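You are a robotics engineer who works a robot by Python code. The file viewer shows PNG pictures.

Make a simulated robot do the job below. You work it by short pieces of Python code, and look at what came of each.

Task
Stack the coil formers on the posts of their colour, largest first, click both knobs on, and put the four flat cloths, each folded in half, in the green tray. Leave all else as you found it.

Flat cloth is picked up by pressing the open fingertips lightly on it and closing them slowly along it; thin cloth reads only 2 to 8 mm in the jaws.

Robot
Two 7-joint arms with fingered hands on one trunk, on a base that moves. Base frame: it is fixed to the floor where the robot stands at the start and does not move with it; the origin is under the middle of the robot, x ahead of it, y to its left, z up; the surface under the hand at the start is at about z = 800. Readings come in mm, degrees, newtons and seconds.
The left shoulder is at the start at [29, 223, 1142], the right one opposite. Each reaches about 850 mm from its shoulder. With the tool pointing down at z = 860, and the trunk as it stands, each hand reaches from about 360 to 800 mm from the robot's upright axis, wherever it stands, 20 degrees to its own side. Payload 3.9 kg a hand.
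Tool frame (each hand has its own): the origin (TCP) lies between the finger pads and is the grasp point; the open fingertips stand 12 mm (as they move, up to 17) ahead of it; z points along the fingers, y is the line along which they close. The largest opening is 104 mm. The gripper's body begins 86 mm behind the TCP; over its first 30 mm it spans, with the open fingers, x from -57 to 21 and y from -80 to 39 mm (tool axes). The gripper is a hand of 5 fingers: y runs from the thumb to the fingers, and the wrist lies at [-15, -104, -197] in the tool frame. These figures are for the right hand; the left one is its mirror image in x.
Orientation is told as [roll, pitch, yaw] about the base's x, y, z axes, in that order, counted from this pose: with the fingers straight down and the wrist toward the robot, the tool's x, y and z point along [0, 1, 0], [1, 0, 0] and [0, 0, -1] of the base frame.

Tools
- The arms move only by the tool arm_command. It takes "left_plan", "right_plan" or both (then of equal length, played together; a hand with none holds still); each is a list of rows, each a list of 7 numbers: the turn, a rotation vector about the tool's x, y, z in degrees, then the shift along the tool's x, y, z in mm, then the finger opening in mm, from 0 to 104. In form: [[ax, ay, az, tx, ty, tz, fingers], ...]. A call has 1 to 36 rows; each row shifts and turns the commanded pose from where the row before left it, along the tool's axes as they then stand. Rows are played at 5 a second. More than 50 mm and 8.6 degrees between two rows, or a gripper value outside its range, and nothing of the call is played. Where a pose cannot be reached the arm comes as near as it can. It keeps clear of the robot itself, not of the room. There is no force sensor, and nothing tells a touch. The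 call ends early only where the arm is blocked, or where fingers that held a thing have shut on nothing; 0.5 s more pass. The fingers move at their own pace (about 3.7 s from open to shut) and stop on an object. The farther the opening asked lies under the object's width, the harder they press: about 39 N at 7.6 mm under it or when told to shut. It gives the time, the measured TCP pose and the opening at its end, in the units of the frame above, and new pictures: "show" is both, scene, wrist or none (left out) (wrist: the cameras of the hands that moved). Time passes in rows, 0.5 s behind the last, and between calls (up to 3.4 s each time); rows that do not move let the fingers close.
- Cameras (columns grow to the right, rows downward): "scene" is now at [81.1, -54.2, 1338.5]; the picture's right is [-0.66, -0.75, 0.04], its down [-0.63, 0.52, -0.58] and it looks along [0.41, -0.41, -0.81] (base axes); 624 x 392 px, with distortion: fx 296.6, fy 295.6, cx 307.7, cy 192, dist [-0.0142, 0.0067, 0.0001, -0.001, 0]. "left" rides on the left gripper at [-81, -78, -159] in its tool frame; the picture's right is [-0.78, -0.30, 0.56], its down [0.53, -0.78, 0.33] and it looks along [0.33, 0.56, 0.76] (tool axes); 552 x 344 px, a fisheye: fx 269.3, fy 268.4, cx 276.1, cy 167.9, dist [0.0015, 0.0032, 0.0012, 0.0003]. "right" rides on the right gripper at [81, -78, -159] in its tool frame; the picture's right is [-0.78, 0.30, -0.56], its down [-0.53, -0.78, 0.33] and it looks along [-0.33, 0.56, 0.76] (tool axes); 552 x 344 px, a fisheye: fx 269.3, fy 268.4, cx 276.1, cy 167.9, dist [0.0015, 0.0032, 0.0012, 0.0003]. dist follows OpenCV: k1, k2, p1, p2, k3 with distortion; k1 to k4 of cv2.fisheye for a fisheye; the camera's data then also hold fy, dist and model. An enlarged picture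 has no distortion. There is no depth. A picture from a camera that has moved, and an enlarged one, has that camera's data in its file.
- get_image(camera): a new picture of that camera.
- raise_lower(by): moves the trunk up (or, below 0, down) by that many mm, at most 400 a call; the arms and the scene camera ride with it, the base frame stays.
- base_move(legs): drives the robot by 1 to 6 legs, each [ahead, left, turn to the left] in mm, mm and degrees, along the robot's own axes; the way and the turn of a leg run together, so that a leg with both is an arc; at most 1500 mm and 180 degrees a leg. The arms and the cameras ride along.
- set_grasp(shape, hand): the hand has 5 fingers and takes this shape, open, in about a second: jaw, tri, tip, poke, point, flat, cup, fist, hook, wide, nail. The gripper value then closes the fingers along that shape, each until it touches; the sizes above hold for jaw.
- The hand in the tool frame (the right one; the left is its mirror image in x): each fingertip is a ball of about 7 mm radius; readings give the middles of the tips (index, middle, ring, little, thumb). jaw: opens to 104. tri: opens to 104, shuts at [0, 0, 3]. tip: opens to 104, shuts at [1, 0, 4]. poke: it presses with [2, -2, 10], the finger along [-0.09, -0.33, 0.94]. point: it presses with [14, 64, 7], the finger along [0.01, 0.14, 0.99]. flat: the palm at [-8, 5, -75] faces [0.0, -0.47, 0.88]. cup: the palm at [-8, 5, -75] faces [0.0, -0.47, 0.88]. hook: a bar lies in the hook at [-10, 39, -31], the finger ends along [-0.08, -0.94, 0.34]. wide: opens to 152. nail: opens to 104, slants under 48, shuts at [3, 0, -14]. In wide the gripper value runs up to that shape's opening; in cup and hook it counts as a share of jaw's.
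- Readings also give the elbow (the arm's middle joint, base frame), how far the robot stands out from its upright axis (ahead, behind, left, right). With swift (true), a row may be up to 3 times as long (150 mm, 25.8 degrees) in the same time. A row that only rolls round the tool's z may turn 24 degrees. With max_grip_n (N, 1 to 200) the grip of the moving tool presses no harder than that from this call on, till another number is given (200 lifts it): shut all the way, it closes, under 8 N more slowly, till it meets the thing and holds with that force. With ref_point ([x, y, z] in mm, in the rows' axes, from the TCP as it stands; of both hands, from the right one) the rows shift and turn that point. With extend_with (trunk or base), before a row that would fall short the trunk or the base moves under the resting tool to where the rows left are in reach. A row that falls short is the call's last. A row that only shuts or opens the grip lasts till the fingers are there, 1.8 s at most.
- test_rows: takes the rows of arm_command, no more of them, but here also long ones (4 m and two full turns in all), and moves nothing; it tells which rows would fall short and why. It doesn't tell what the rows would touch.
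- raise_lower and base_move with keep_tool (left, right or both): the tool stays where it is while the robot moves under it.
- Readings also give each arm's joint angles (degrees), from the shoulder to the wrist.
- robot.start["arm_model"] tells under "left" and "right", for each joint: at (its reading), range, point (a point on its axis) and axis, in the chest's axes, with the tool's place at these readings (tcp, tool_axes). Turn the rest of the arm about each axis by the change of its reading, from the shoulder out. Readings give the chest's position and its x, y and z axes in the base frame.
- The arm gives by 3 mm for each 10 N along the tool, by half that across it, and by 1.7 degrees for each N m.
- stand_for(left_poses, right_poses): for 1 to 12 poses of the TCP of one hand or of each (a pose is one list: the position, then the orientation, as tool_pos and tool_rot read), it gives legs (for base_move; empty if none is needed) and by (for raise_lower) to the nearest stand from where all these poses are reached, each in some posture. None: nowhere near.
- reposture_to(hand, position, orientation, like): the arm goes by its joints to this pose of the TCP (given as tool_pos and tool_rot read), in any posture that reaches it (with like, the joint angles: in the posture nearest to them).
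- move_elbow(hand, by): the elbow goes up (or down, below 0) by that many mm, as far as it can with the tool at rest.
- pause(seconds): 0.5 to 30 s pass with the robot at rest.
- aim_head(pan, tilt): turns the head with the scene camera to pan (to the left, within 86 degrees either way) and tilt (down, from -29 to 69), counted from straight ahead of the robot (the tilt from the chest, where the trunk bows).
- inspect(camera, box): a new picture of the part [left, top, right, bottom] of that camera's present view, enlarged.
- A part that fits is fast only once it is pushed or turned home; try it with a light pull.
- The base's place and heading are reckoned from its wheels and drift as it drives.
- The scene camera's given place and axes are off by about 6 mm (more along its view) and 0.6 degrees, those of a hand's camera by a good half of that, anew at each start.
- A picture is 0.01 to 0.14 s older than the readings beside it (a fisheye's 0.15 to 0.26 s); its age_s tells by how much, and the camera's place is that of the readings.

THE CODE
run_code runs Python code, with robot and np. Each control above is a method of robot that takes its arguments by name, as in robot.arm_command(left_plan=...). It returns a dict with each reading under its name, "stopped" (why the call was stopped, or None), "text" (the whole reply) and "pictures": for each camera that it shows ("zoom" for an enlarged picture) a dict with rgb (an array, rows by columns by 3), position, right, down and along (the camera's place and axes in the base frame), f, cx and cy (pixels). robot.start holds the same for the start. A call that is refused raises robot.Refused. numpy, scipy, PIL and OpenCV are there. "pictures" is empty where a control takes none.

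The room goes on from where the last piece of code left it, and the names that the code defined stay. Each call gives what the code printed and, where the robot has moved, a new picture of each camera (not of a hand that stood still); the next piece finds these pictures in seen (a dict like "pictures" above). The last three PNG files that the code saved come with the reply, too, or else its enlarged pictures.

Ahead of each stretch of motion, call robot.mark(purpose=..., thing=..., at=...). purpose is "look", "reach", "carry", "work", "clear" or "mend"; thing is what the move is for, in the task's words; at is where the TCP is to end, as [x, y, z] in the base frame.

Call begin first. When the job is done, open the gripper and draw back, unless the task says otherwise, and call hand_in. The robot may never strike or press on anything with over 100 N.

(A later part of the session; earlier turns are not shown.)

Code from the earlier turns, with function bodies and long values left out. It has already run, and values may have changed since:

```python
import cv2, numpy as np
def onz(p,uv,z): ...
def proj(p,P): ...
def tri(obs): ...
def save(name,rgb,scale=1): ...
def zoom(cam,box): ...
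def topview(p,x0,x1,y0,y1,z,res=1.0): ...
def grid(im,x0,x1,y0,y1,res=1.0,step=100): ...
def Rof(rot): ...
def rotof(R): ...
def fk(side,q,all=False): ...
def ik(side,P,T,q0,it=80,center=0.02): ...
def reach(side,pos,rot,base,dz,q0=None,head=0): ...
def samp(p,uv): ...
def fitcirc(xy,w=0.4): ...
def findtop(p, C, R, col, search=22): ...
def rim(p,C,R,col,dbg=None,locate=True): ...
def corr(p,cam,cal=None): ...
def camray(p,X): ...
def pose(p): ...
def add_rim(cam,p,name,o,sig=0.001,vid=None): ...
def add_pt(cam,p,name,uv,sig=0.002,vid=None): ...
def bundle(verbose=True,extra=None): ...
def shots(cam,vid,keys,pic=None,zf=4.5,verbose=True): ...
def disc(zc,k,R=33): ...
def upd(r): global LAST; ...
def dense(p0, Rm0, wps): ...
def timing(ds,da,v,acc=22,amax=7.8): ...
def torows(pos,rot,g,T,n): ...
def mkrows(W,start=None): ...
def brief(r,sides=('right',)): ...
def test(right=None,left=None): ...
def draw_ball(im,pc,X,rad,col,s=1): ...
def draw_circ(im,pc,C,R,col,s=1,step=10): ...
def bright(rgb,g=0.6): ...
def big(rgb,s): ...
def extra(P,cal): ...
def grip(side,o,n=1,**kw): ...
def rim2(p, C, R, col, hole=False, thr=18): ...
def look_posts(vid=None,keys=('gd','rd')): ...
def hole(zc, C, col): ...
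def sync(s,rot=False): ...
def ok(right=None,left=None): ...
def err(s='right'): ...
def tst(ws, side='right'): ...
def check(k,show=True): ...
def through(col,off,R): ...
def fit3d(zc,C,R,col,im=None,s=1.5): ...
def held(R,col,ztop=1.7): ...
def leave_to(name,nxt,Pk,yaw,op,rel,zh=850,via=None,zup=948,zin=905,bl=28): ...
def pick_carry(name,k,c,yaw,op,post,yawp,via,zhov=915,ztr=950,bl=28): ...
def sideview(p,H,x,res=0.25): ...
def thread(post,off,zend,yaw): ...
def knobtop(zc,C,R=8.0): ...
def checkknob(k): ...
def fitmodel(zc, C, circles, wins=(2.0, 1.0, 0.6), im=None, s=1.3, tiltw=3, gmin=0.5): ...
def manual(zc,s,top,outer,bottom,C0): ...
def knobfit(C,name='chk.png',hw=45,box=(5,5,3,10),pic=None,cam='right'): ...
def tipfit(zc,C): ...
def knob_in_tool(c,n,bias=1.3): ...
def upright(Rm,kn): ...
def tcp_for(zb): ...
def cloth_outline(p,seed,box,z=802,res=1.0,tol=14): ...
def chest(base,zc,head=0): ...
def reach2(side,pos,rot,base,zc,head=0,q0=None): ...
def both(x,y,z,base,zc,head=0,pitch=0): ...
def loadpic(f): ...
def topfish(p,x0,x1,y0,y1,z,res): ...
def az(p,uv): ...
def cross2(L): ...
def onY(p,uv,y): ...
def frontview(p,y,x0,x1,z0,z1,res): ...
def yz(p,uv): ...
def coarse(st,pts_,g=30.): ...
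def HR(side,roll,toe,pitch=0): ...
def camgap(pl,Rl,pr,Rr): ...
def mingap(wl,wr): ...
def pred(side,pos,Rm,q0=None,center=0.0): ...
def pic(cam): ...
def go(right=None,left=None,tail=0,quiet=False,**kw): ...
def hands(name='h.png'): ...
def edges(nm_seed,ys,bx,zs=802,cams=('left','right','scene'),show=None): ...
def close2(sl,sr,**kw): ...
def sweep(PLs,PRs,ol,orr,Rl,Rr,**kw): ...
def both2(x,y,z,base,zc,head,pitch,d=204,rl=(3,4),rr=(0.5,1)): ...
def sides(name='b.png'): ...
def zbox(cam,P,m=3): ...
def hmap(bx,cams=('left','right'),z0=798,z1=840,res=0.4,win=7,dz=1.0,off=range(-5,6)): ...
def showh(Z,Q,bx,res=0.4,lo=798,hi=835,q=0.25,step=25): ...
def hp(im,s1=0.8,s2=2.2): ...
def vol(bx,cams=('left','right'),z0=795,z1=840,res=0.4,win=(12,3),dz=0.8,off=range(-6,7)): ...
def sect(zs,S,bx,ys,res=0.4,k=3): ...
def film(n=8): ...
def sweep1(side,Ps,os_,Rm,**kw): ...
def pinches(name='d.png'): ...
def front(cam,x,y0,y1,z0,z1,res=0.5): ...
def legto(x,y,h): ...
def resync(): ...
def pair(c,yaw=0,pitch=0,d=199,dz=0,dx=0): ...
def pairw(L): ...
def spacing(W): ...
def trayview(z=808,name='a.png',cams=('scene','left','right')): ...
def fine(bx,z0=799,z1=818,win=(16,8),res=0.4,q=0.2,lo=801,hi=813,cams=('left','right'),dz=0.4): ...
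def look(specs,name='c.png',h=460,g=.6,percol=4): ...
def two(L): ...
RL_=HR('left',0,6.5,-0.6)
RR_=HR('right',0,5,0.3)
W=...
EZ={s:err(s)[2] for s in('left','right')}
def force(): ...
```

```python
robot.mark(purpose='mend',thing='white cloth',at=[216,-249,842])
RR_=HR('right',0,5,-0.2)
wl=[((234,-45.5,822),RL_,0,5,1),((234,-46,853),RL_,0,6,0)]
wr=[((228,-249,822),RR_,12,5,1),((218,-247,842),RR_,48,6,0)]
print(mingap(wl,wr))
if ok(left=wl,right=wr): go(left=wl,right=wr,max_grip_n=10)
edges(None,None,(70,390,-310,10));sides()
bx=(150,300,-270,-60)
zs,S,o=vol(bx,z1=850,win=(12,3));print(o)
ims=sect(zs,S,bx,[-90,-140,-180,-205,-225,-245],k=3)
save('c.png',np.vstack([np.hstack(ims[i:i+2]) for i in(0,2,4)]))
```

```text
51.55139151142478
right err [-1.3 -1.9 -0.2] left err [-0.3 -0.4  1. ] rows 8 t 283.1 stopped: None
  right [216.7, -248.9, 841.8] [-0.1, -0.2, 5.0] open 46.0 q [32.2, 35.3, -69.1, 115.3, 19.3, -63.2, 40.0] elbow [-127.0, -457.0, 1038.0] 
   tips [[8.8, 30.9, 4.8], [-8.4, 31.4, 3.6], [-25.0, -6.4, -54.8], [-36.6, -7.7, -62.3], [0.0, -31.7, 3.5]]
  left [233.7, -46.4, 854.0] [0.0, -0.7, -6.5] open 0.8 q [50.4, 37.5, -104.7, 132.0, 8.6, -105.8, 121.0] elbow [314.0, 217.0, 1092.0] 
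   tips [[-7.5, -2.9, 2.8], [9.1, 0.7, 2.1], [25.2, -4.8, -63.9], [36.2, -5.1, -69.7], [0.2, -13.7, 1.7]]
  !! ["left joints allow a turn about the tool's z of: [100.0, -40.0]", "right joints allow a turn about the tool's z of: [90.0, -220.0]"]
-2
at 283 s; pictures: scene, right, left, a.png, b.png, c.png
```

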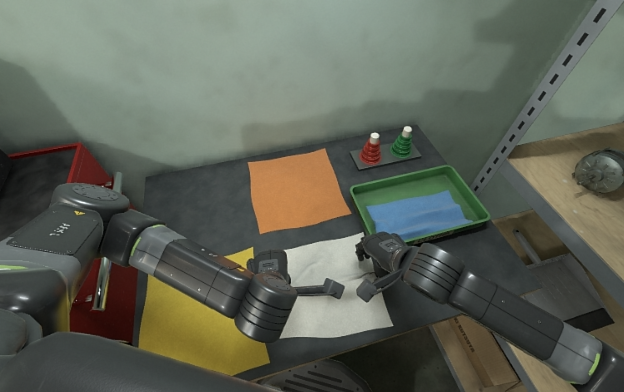

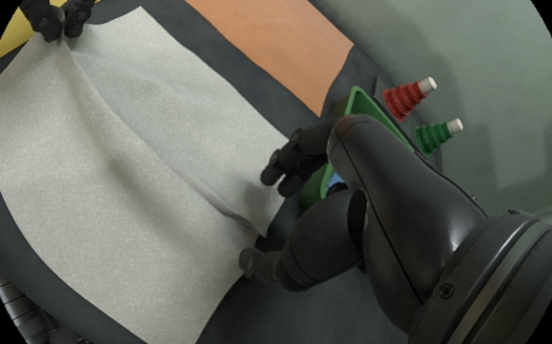

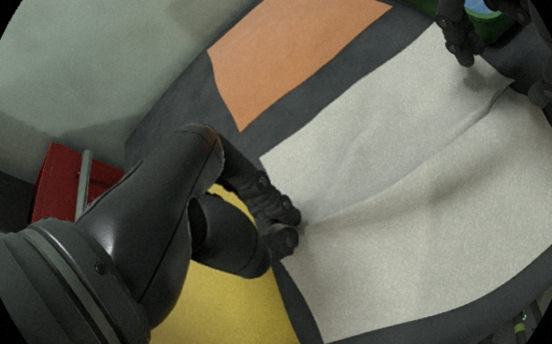

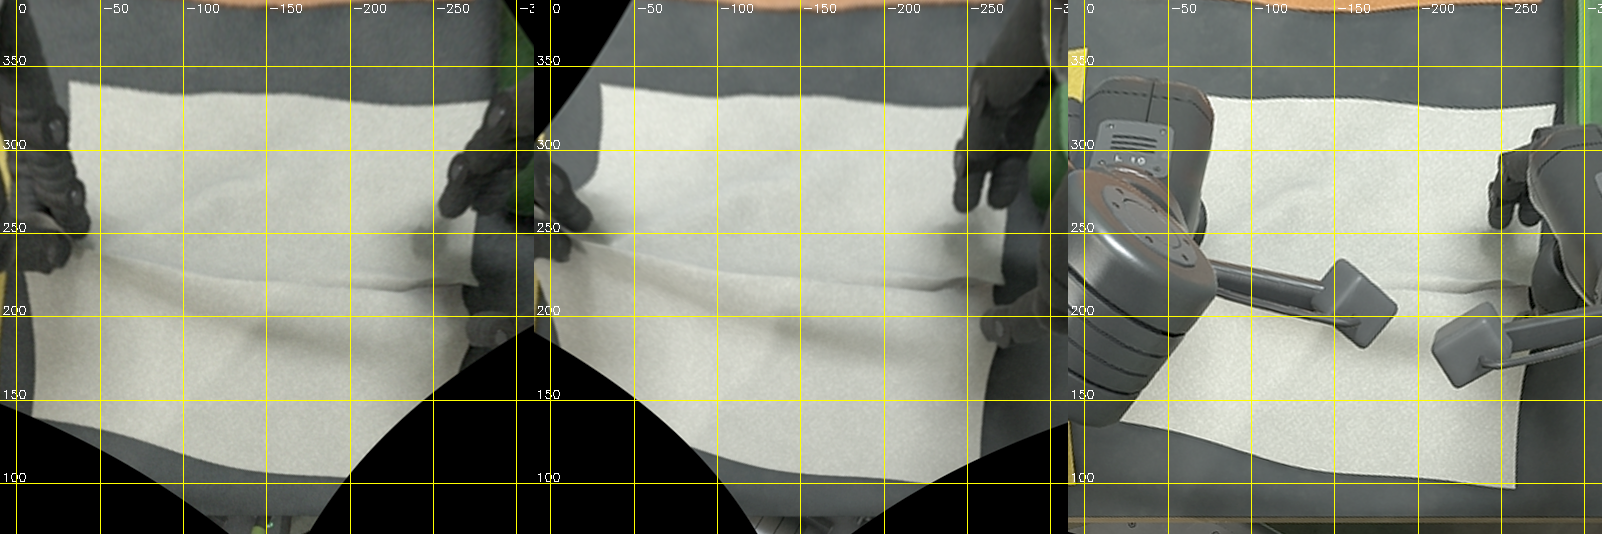

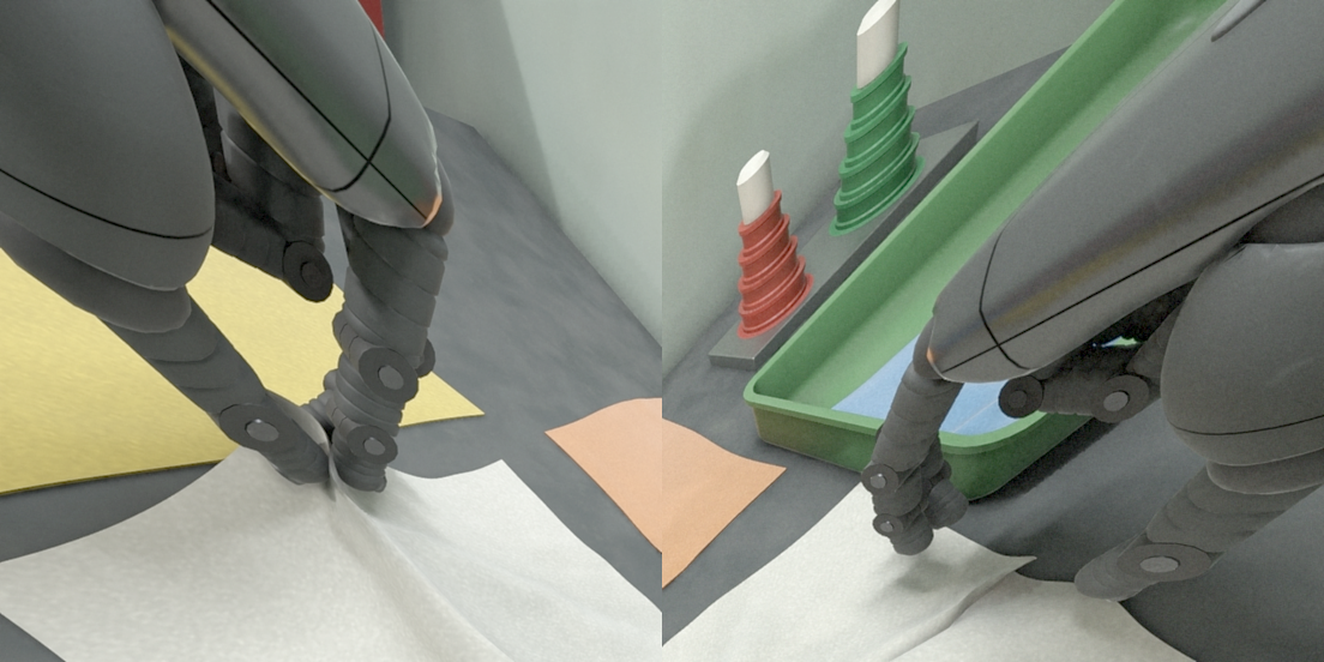

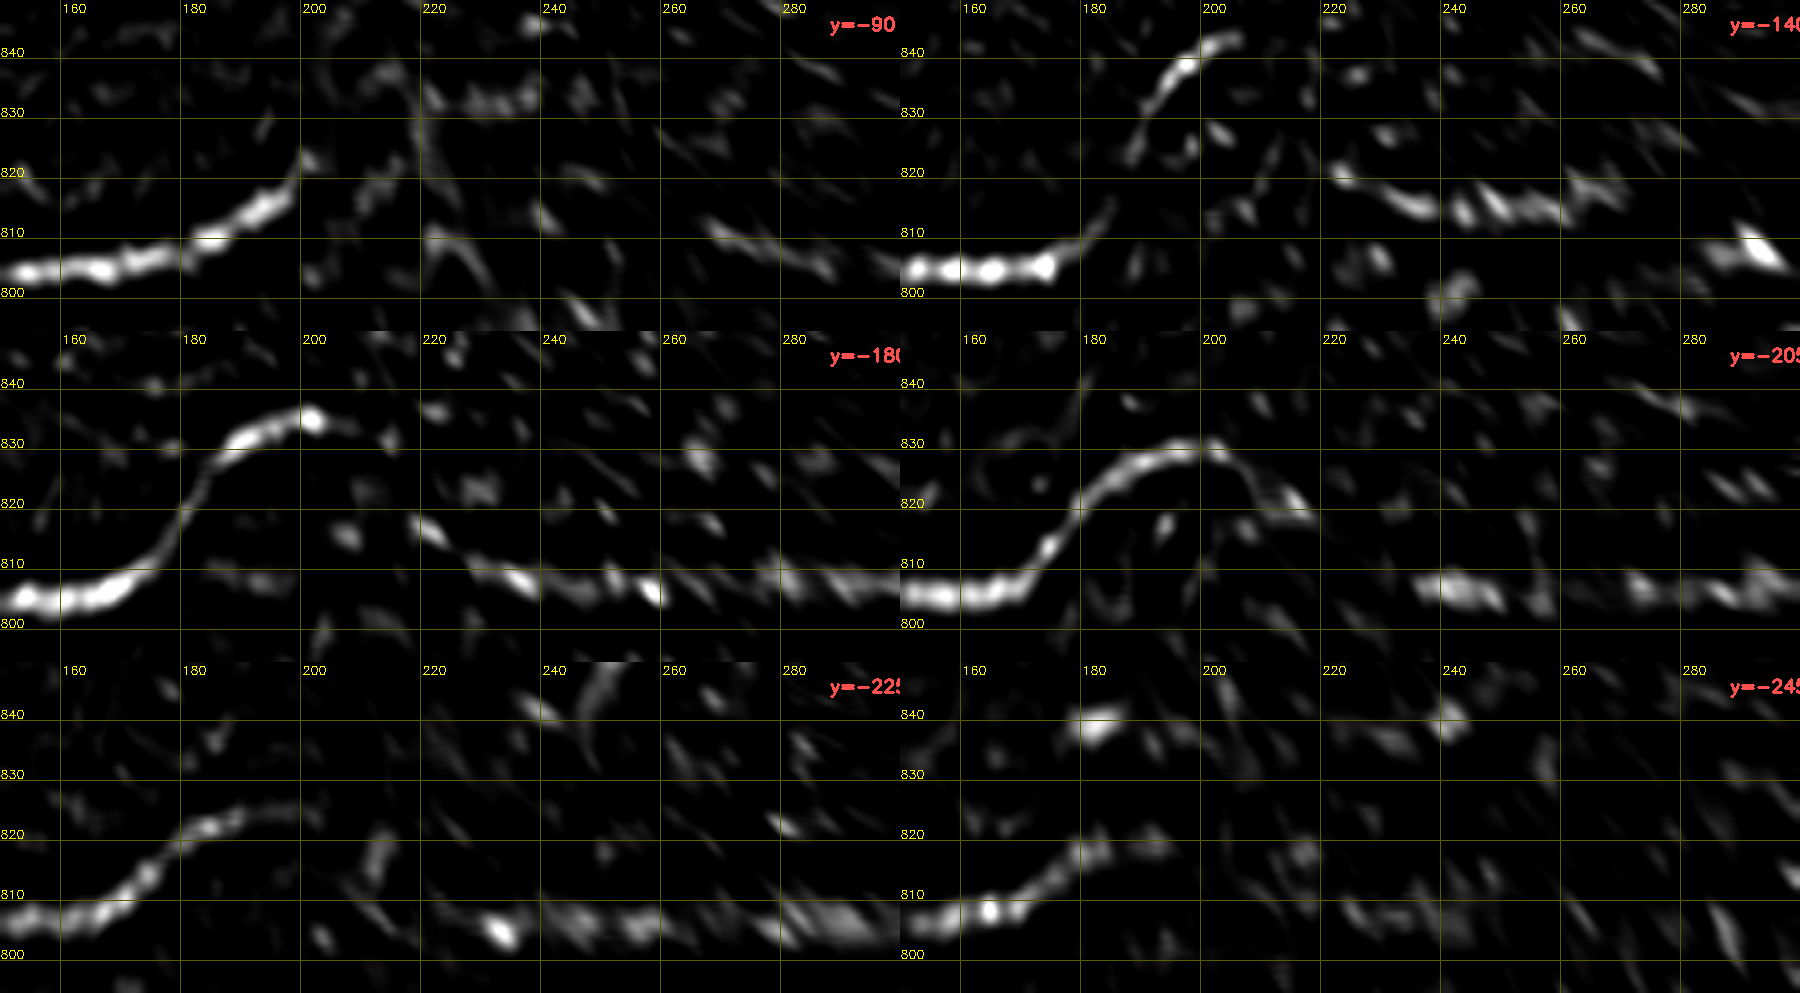

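```python
go(right=[((209,-245,822),RR_,48,8,1),((209,-245,812.7-1.6-EZ['right']),RR_,48,5,0)]);print(force())
robot.mark(purpose='work',thing='white cloth',at=[208,-246,813])
grip('right',0,max_grip_n=7.5);print(force())
edges(None,None,(70,390,-310,10));pinches()
```

```text
right err [-0.9 -1.3  1.4] rows 5 t 284.4 stopped: None
  right [208.1, -246.3, 812.7] [0.0, -0.3, 5.1] open 46.2 q [29.7, 35.4, -70.9, 112.5, 15.8, -59.0, 41.1] elbow [-137.0, -452.0, 1032.0] 
   tips [[8.8, 30.9, 4.8], [-8.4, 31.4, 3.6], [-25.0, -6.4, -54.8], [-36.6, -7.7, -62.3], [0.0, -31.7, 3.5]]
  !! ["right joints allow a turn about the tool's z of: [100.0, -220.0]"]
{'left': np.float64(1.0), 'right': np.float64(5.3)}
t 287.2 stopped: None
  right [208.0, -246.0, 812.6] [0.0, -0.2, 5.1] open 4.8 q [29.7, 35.4, -70.9, 112.4, 15.8, -59.0, 41.1] elbow [-137.0, -452.0, 1031.0] 
   tips [[8.3, -0.8, 2.4], [-8.5, -0.9, 3.3], [-25.0, -6.3, -59.8], [-35.6, -8.4, -66.7], [1.4, -18.0, 2.1]]
  !! ["right joints allow a turn about the tool's z of: [100.0, -220.0]"]
{'left': np.float64(0.7), 'right': np.float64(5.0)}
at 287 s; pictures: scene, right, a.png, d.png
```

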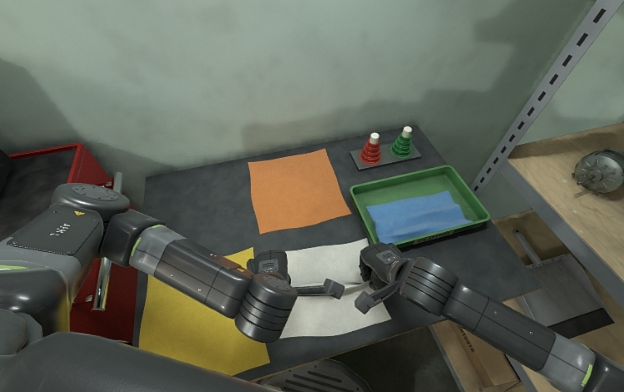

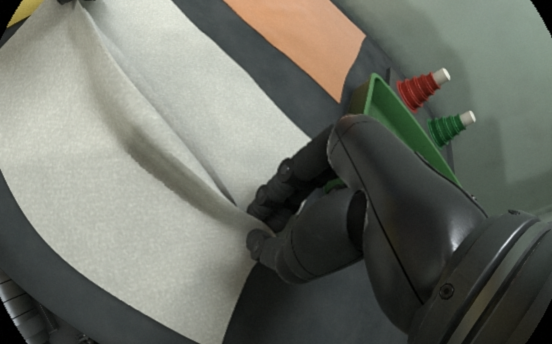

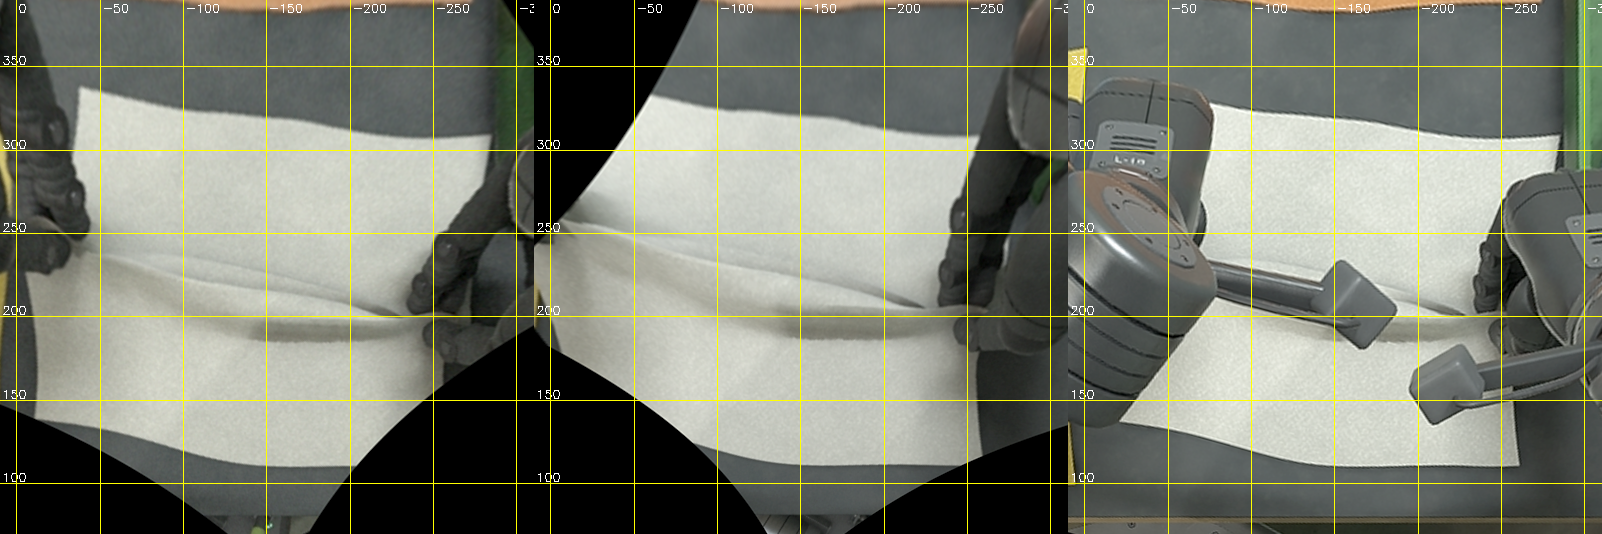

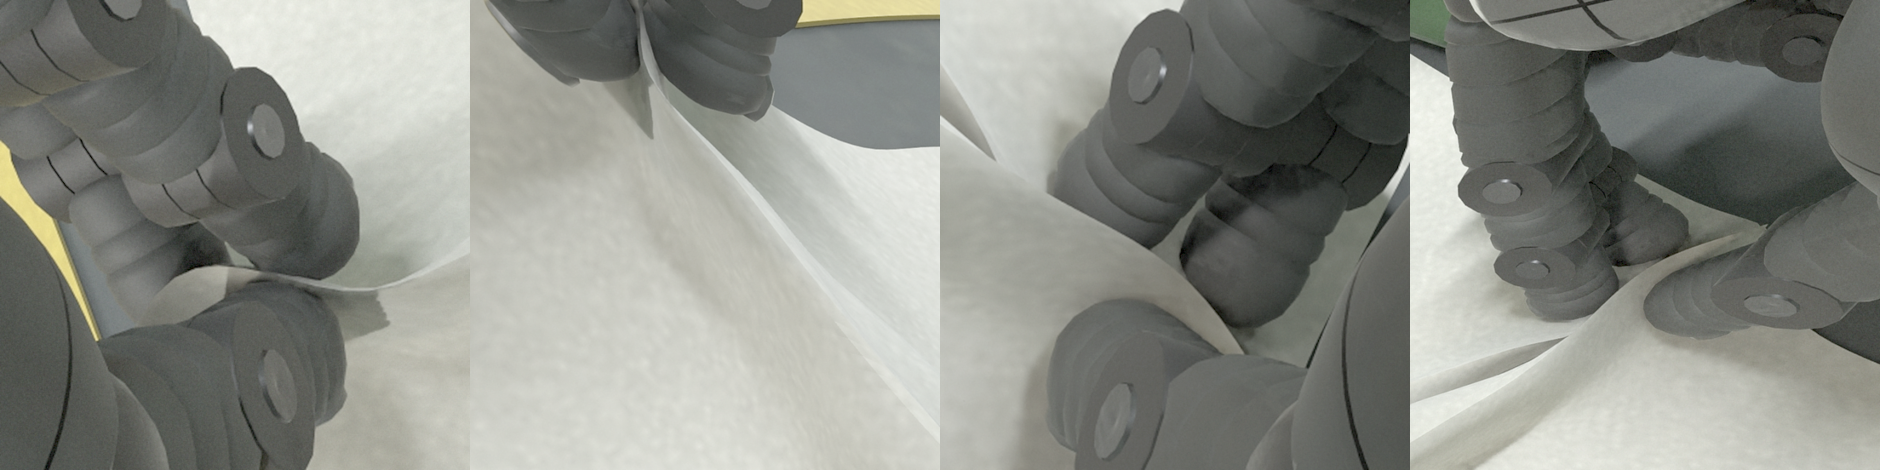

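```python
robot.mark(purpose='carry',thing='white cloth',at=[218,-247,853])
go(right=[((210,-245,825),RR_,0,6,1),((218,-246,853),RR_,0,9,0)],max_grip_n=10)
edges(None,None,(70,390,-310,10));pinches()
bx=(130,300,-270,-40)
zs,S,o=vol(bx,z1=865,win=(12,3));print(o)
ims=sect(zs,S,bx,[-70,-110,-150,-185,-210,-228],k=2.5)
save('c.png',np.vstack([np.hstack(ims[i:i+2]) for i in(0,2,4)]))
```

```text
right err [-0.9 -1.6  0.6] rows 6 t 288.9 stopped: None
  right [217.1, -247.6, 853.6] [0.0, -0.2, 5.0] open 0.0 q [33.3, 35.4, -68.9, 116.8, 20.3, -65.0, 40.3] elbow [-124.0, -460.0, 1041.0] 
   tips [[7.7, -1.5, 2.4], [-6.8, -0.8, 4.0], [-26.0, -4.2, -65.8], [-36.8, -6.0, -71.3], [1.5, -17.0, 3.2]]
  !! ["right joints allow a turn about the tool's z of: [90.0, -220.0]"]
1
at 289 s; pictures: scene, right, a.png, d.png, c.png
```

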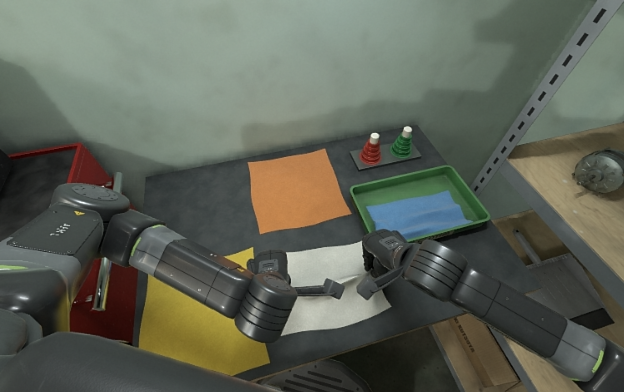

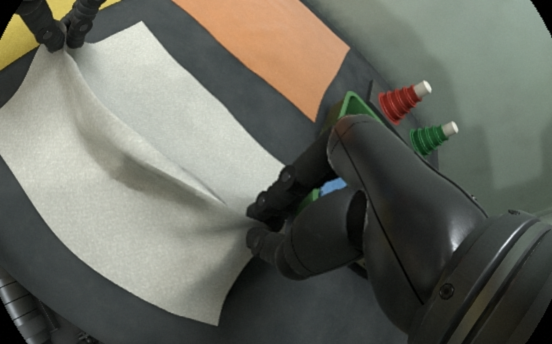

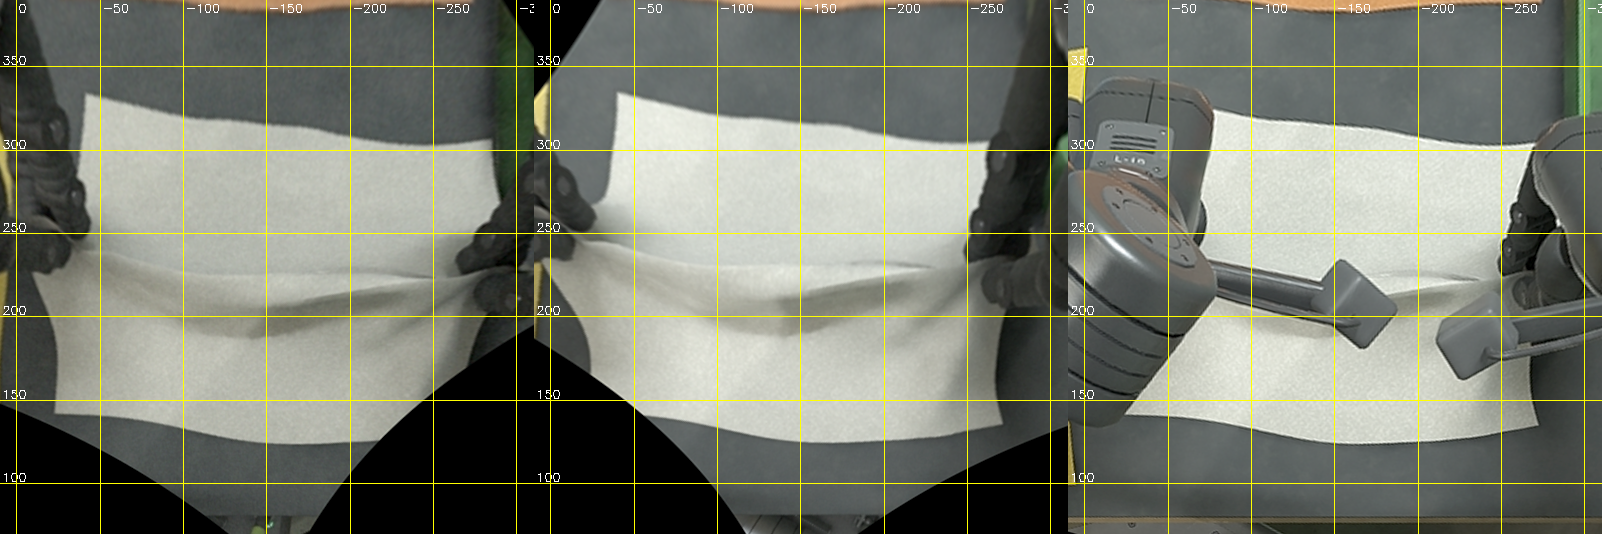

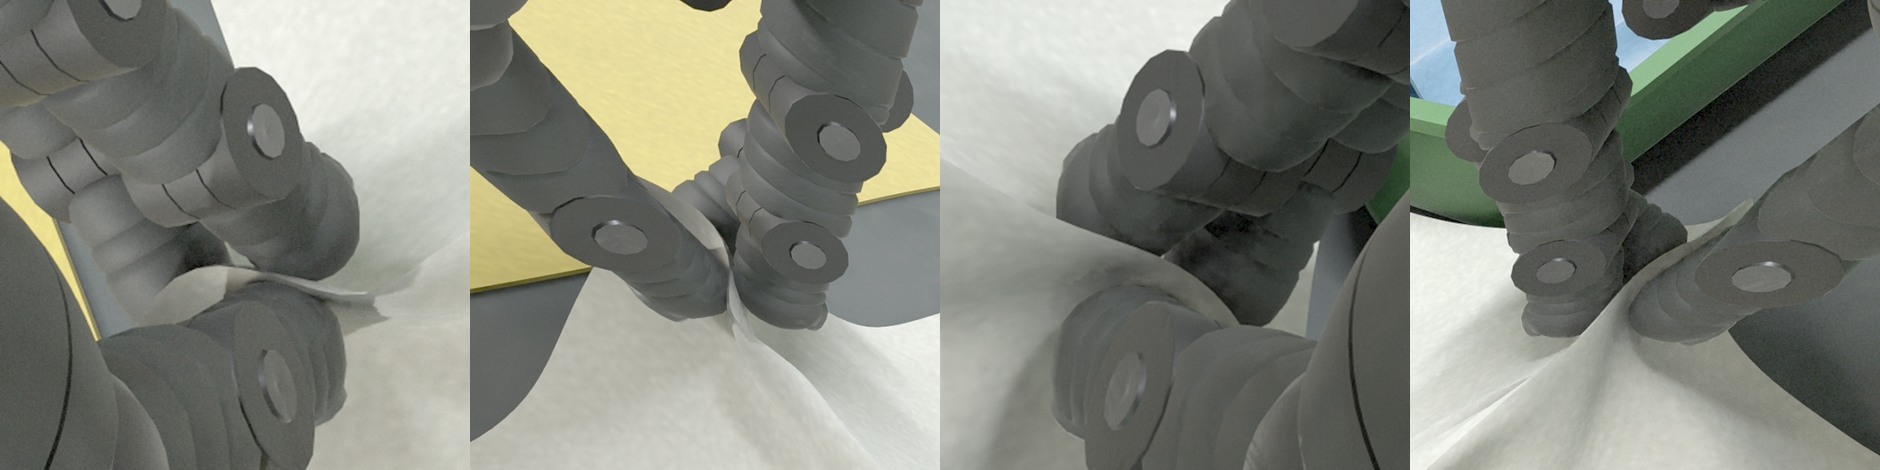

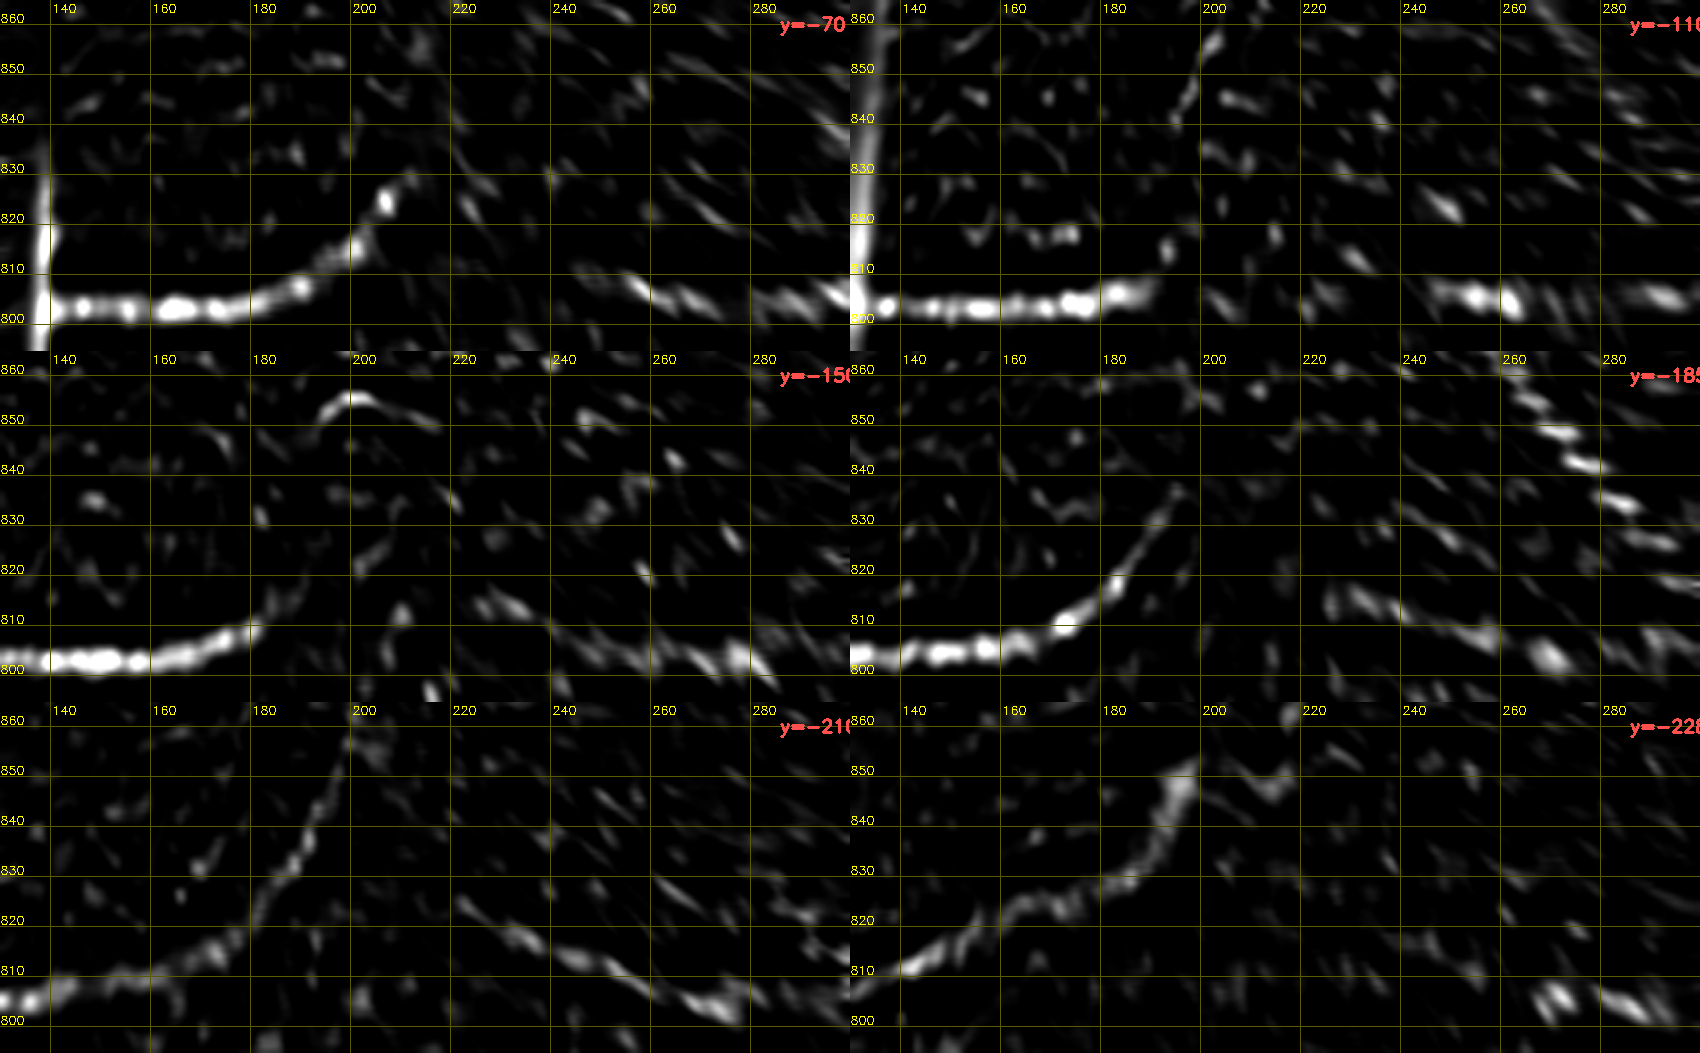

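```python
robot.mark(purpose='mend',thing='white cloth',at=[213,-246,820])
go(right=[((216,-246,846),RR_,30,2,1),((214,-245,820),RR_,44,6,0)])
grip('right',0,max_grip_n=10)
edges(None,None,(70,390,-310,10));pinches()
```

```text
right err [-1.  -1.5  0.2] rows 9 t 291.1 stopped: None
  right [213.0, -246.5, 820.2] [0.0, -0.2, 5.1] open 43.7 q [30.2, 34.9, -69.9, 112.8, 16.9, -60.3, 40.2] elbow [-133.0, -452.0, 1031.0] 
   tips [[8.4, 29.1, 3.3], [-8.1, 29.3, 3.9], [-24.4, -6.7, -54.9], [-37.2, -8.6, -62.2], [0.0, -30.3, 2.6]]
  !! ["right joints allow a turn about the tool's z of: [100.0, -220.0]"]
t 294.0 stopped: None
  right [213.2, -246.4, 820.4] [0.0, -0.2, 5.1] open 0.0 q [30.2, 34.9, -69.9, 112.8, 16.9, -60.3, 40.2] elbow [-133.0, -452.0, 1031.0] 
   tips [[8.0, 0.9, 4.7], [-6.7, 3.7, 4.9], [-24.6, -7.1, -59.6], [-36.0, -7.0, -66.3], [-0.9, -10.0, 4.0]]
  !! ["right joints allow a turn about the tool's z of: [100.0, -220.0]"]
at 294 s; pictures: scene, right, a.png, d.png
```

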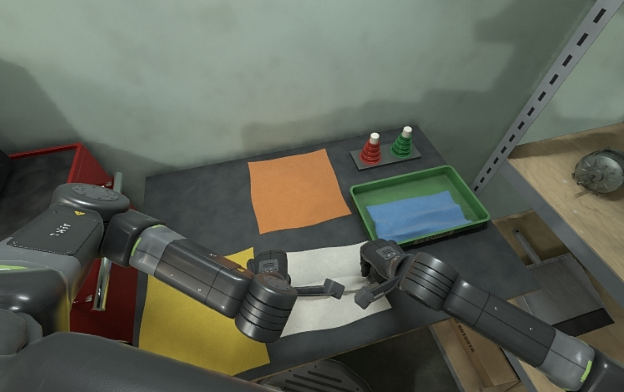

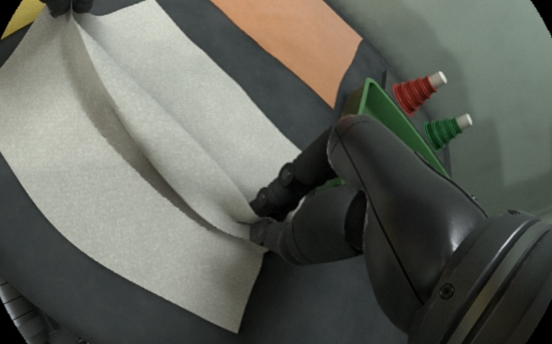

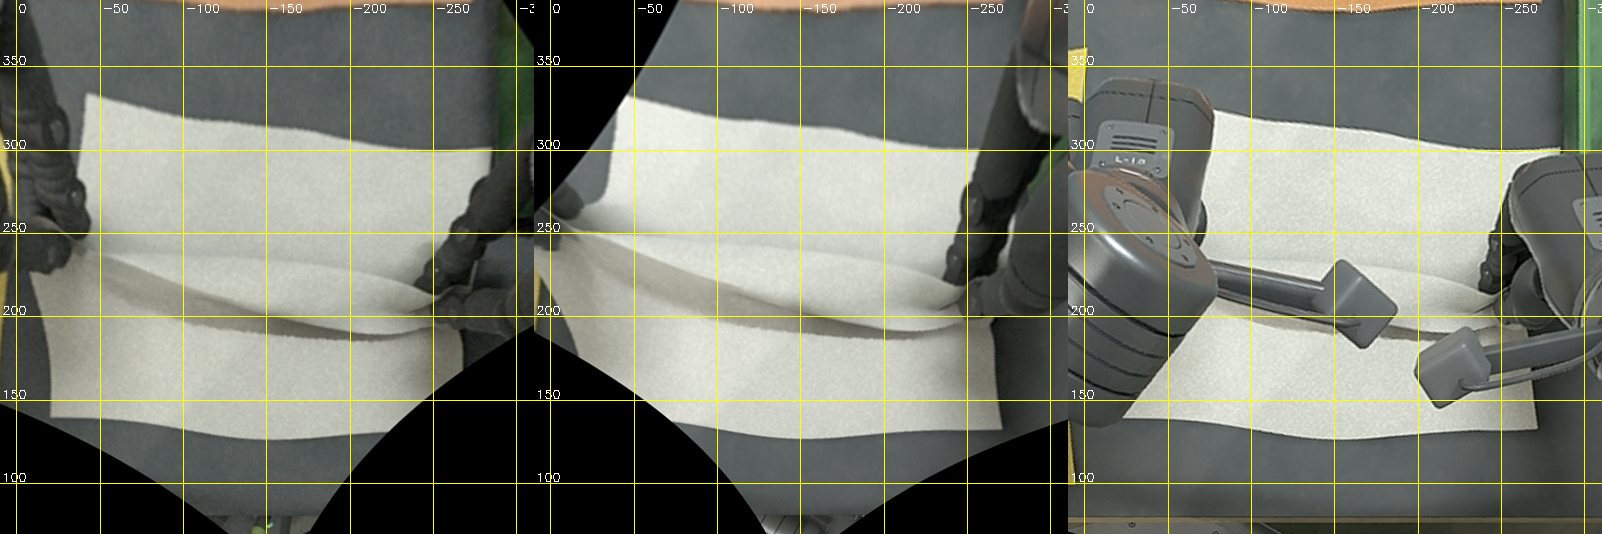

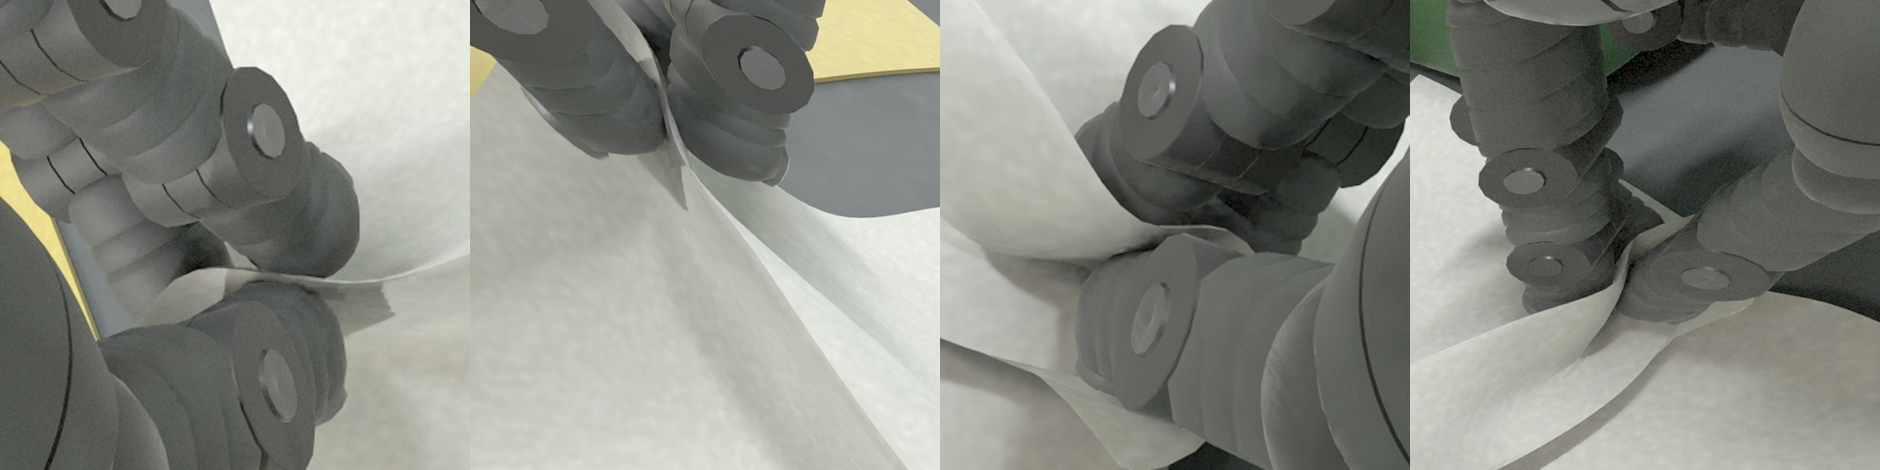

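```python
go(right=[((214,-245,830),RR_,0,6,1),((222,-246,856),RR_,0,9,0)],max_grip_n=10)
edges(None,None,(70,390,-310,10));pinches()
bx=(130,300,-270,-40)
zs,S,o=vol(bx,z1=865,win=(12,3));print(o)
ims=sect(zs,S,bx,[-70,-110,-150,-185,-210,-228],k=2.5)
save('c.png',np.vstack([np.hstack(ims[i:i+2]) for i in(0,2,4)]))
```

```text
right err [-1.4 -1.2  0.2] rows 5 t 295.5 stopped: None
  right [220.6, -247.2, 856.2] [0.0, -0.2, 5.1] open 0.0 q [34.0, 35.0, -69.0, 116.5, 20.8, -65.2, 40.3] elbow [-120.0, -460.0, 1043.0] 
   tips [[8.0, 0.9, 4.7], [-8.1, 2.8, 5.3], [-25.0, -4.4, -65.0], [-36.4, -5.0, -70.2], [-0.9, -10.0, 4.0]]
  !! ["right joints allow a turn about the tool's z of: [90.0, -220.0]"]
0
at 296 s; pictures: scene, right, a.png, d.png, c.png
```

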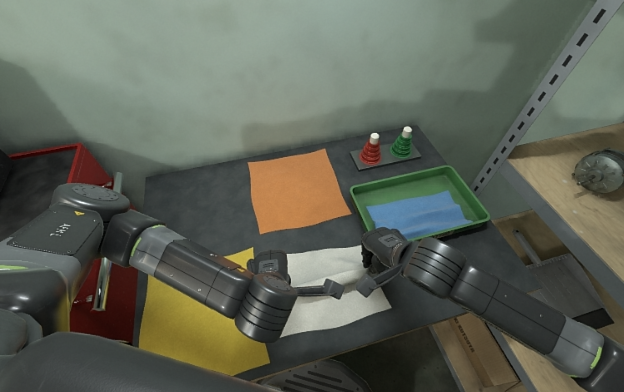

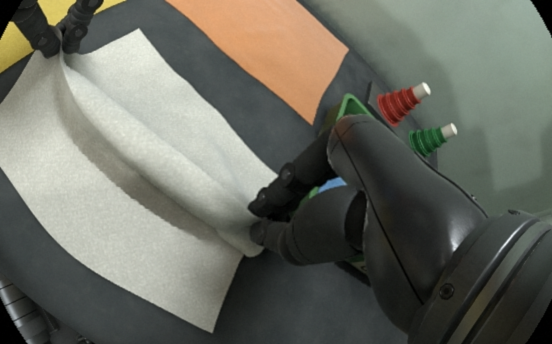

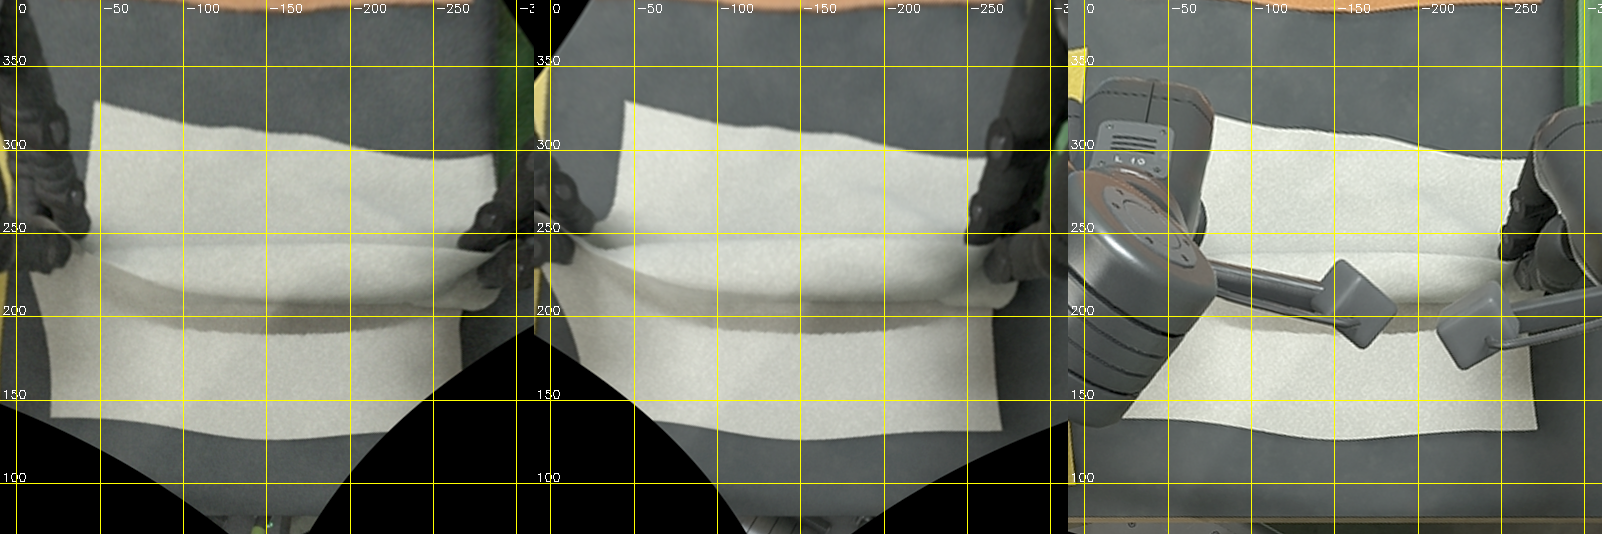

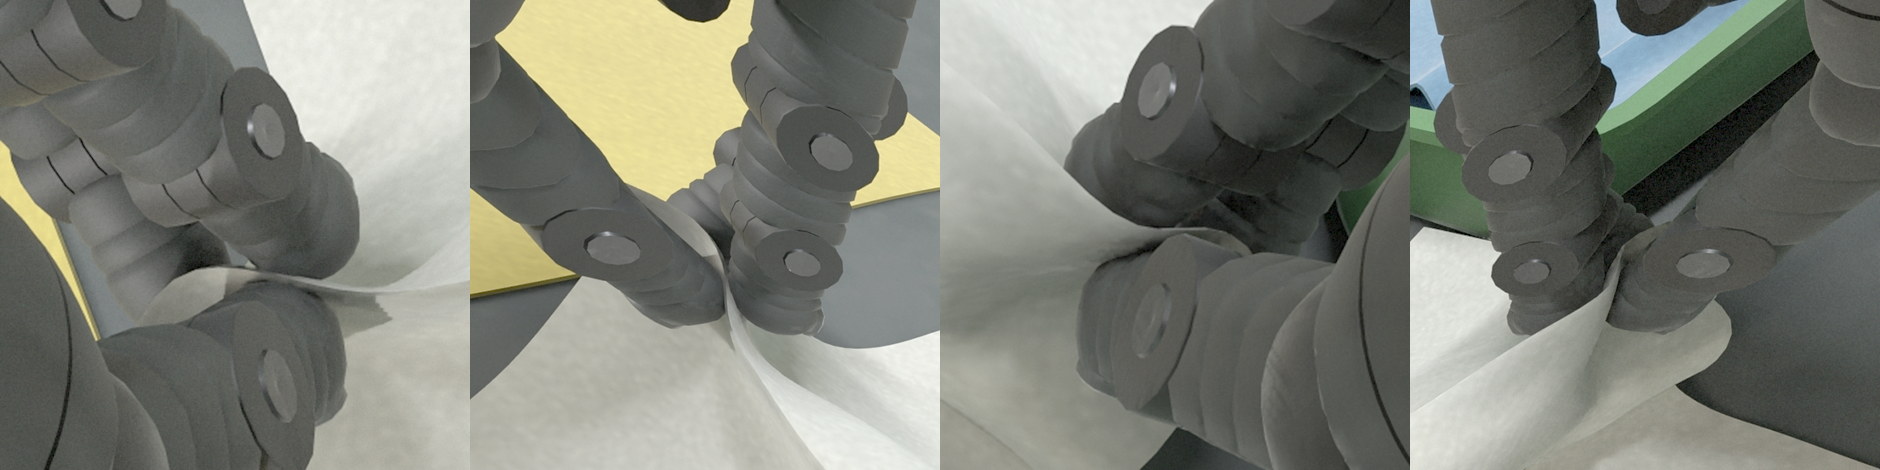

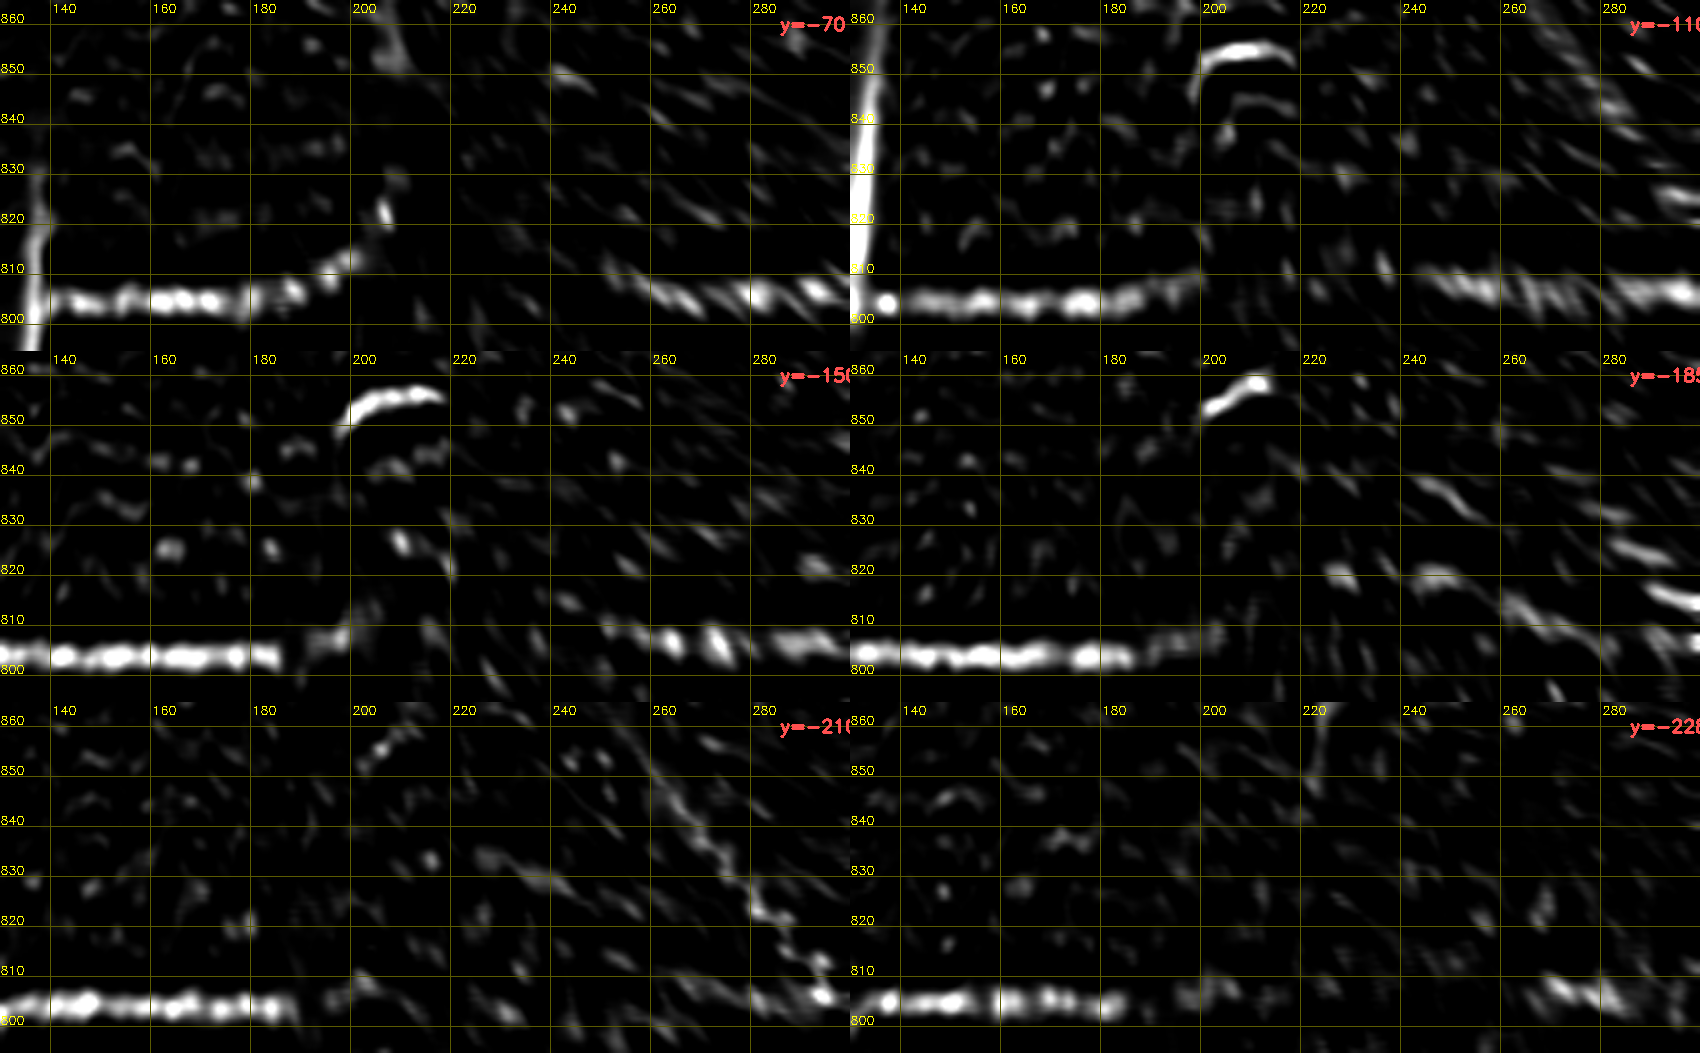

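```python
go(right=[((219,-246,850),RR_,26,1.2,1),((203,-245,848),RR_,54,3,0)])
edges(None,None,(70,390,-310,10));sides()
bx=(130,300,-275,-140)
zs,S,o=vol(bx,z1=855,win=(9,3));print(o)
ims=sect(zs,S,bx,[-180,-205,-220,-232,-244,-255],k=2.5)
save('c.png',np.vstack([np.hstack(ims[i:i+2]) for i in(0,2,4)]))
```

```text
right err [-1.2 -1.9  0. ] rows 11 t 298.1 stopped: None
  right [201.8, -246.9, 848.0] [0.0, -0.2, 5.0] open 52.7 q [31.3, 37.1, -69.4, 118.6, 18.4, -64.3, 41.2] elbow [-137.0, -462.0, 1041.0] 
   tips [[8.3, 32.6, 3.8], [-9.2, 33.8, 4.0], [-24.7, -6.9, -55.5], [-37.2, -7.2, -62.5], [-0.2, -34.6, 2.6]]
  !! ["right joints allow a turn about the tool's z of: [90.0, -220.0]"]
-2
at 298 s; pictures: scene, right, a.png, b.png, c.png
```

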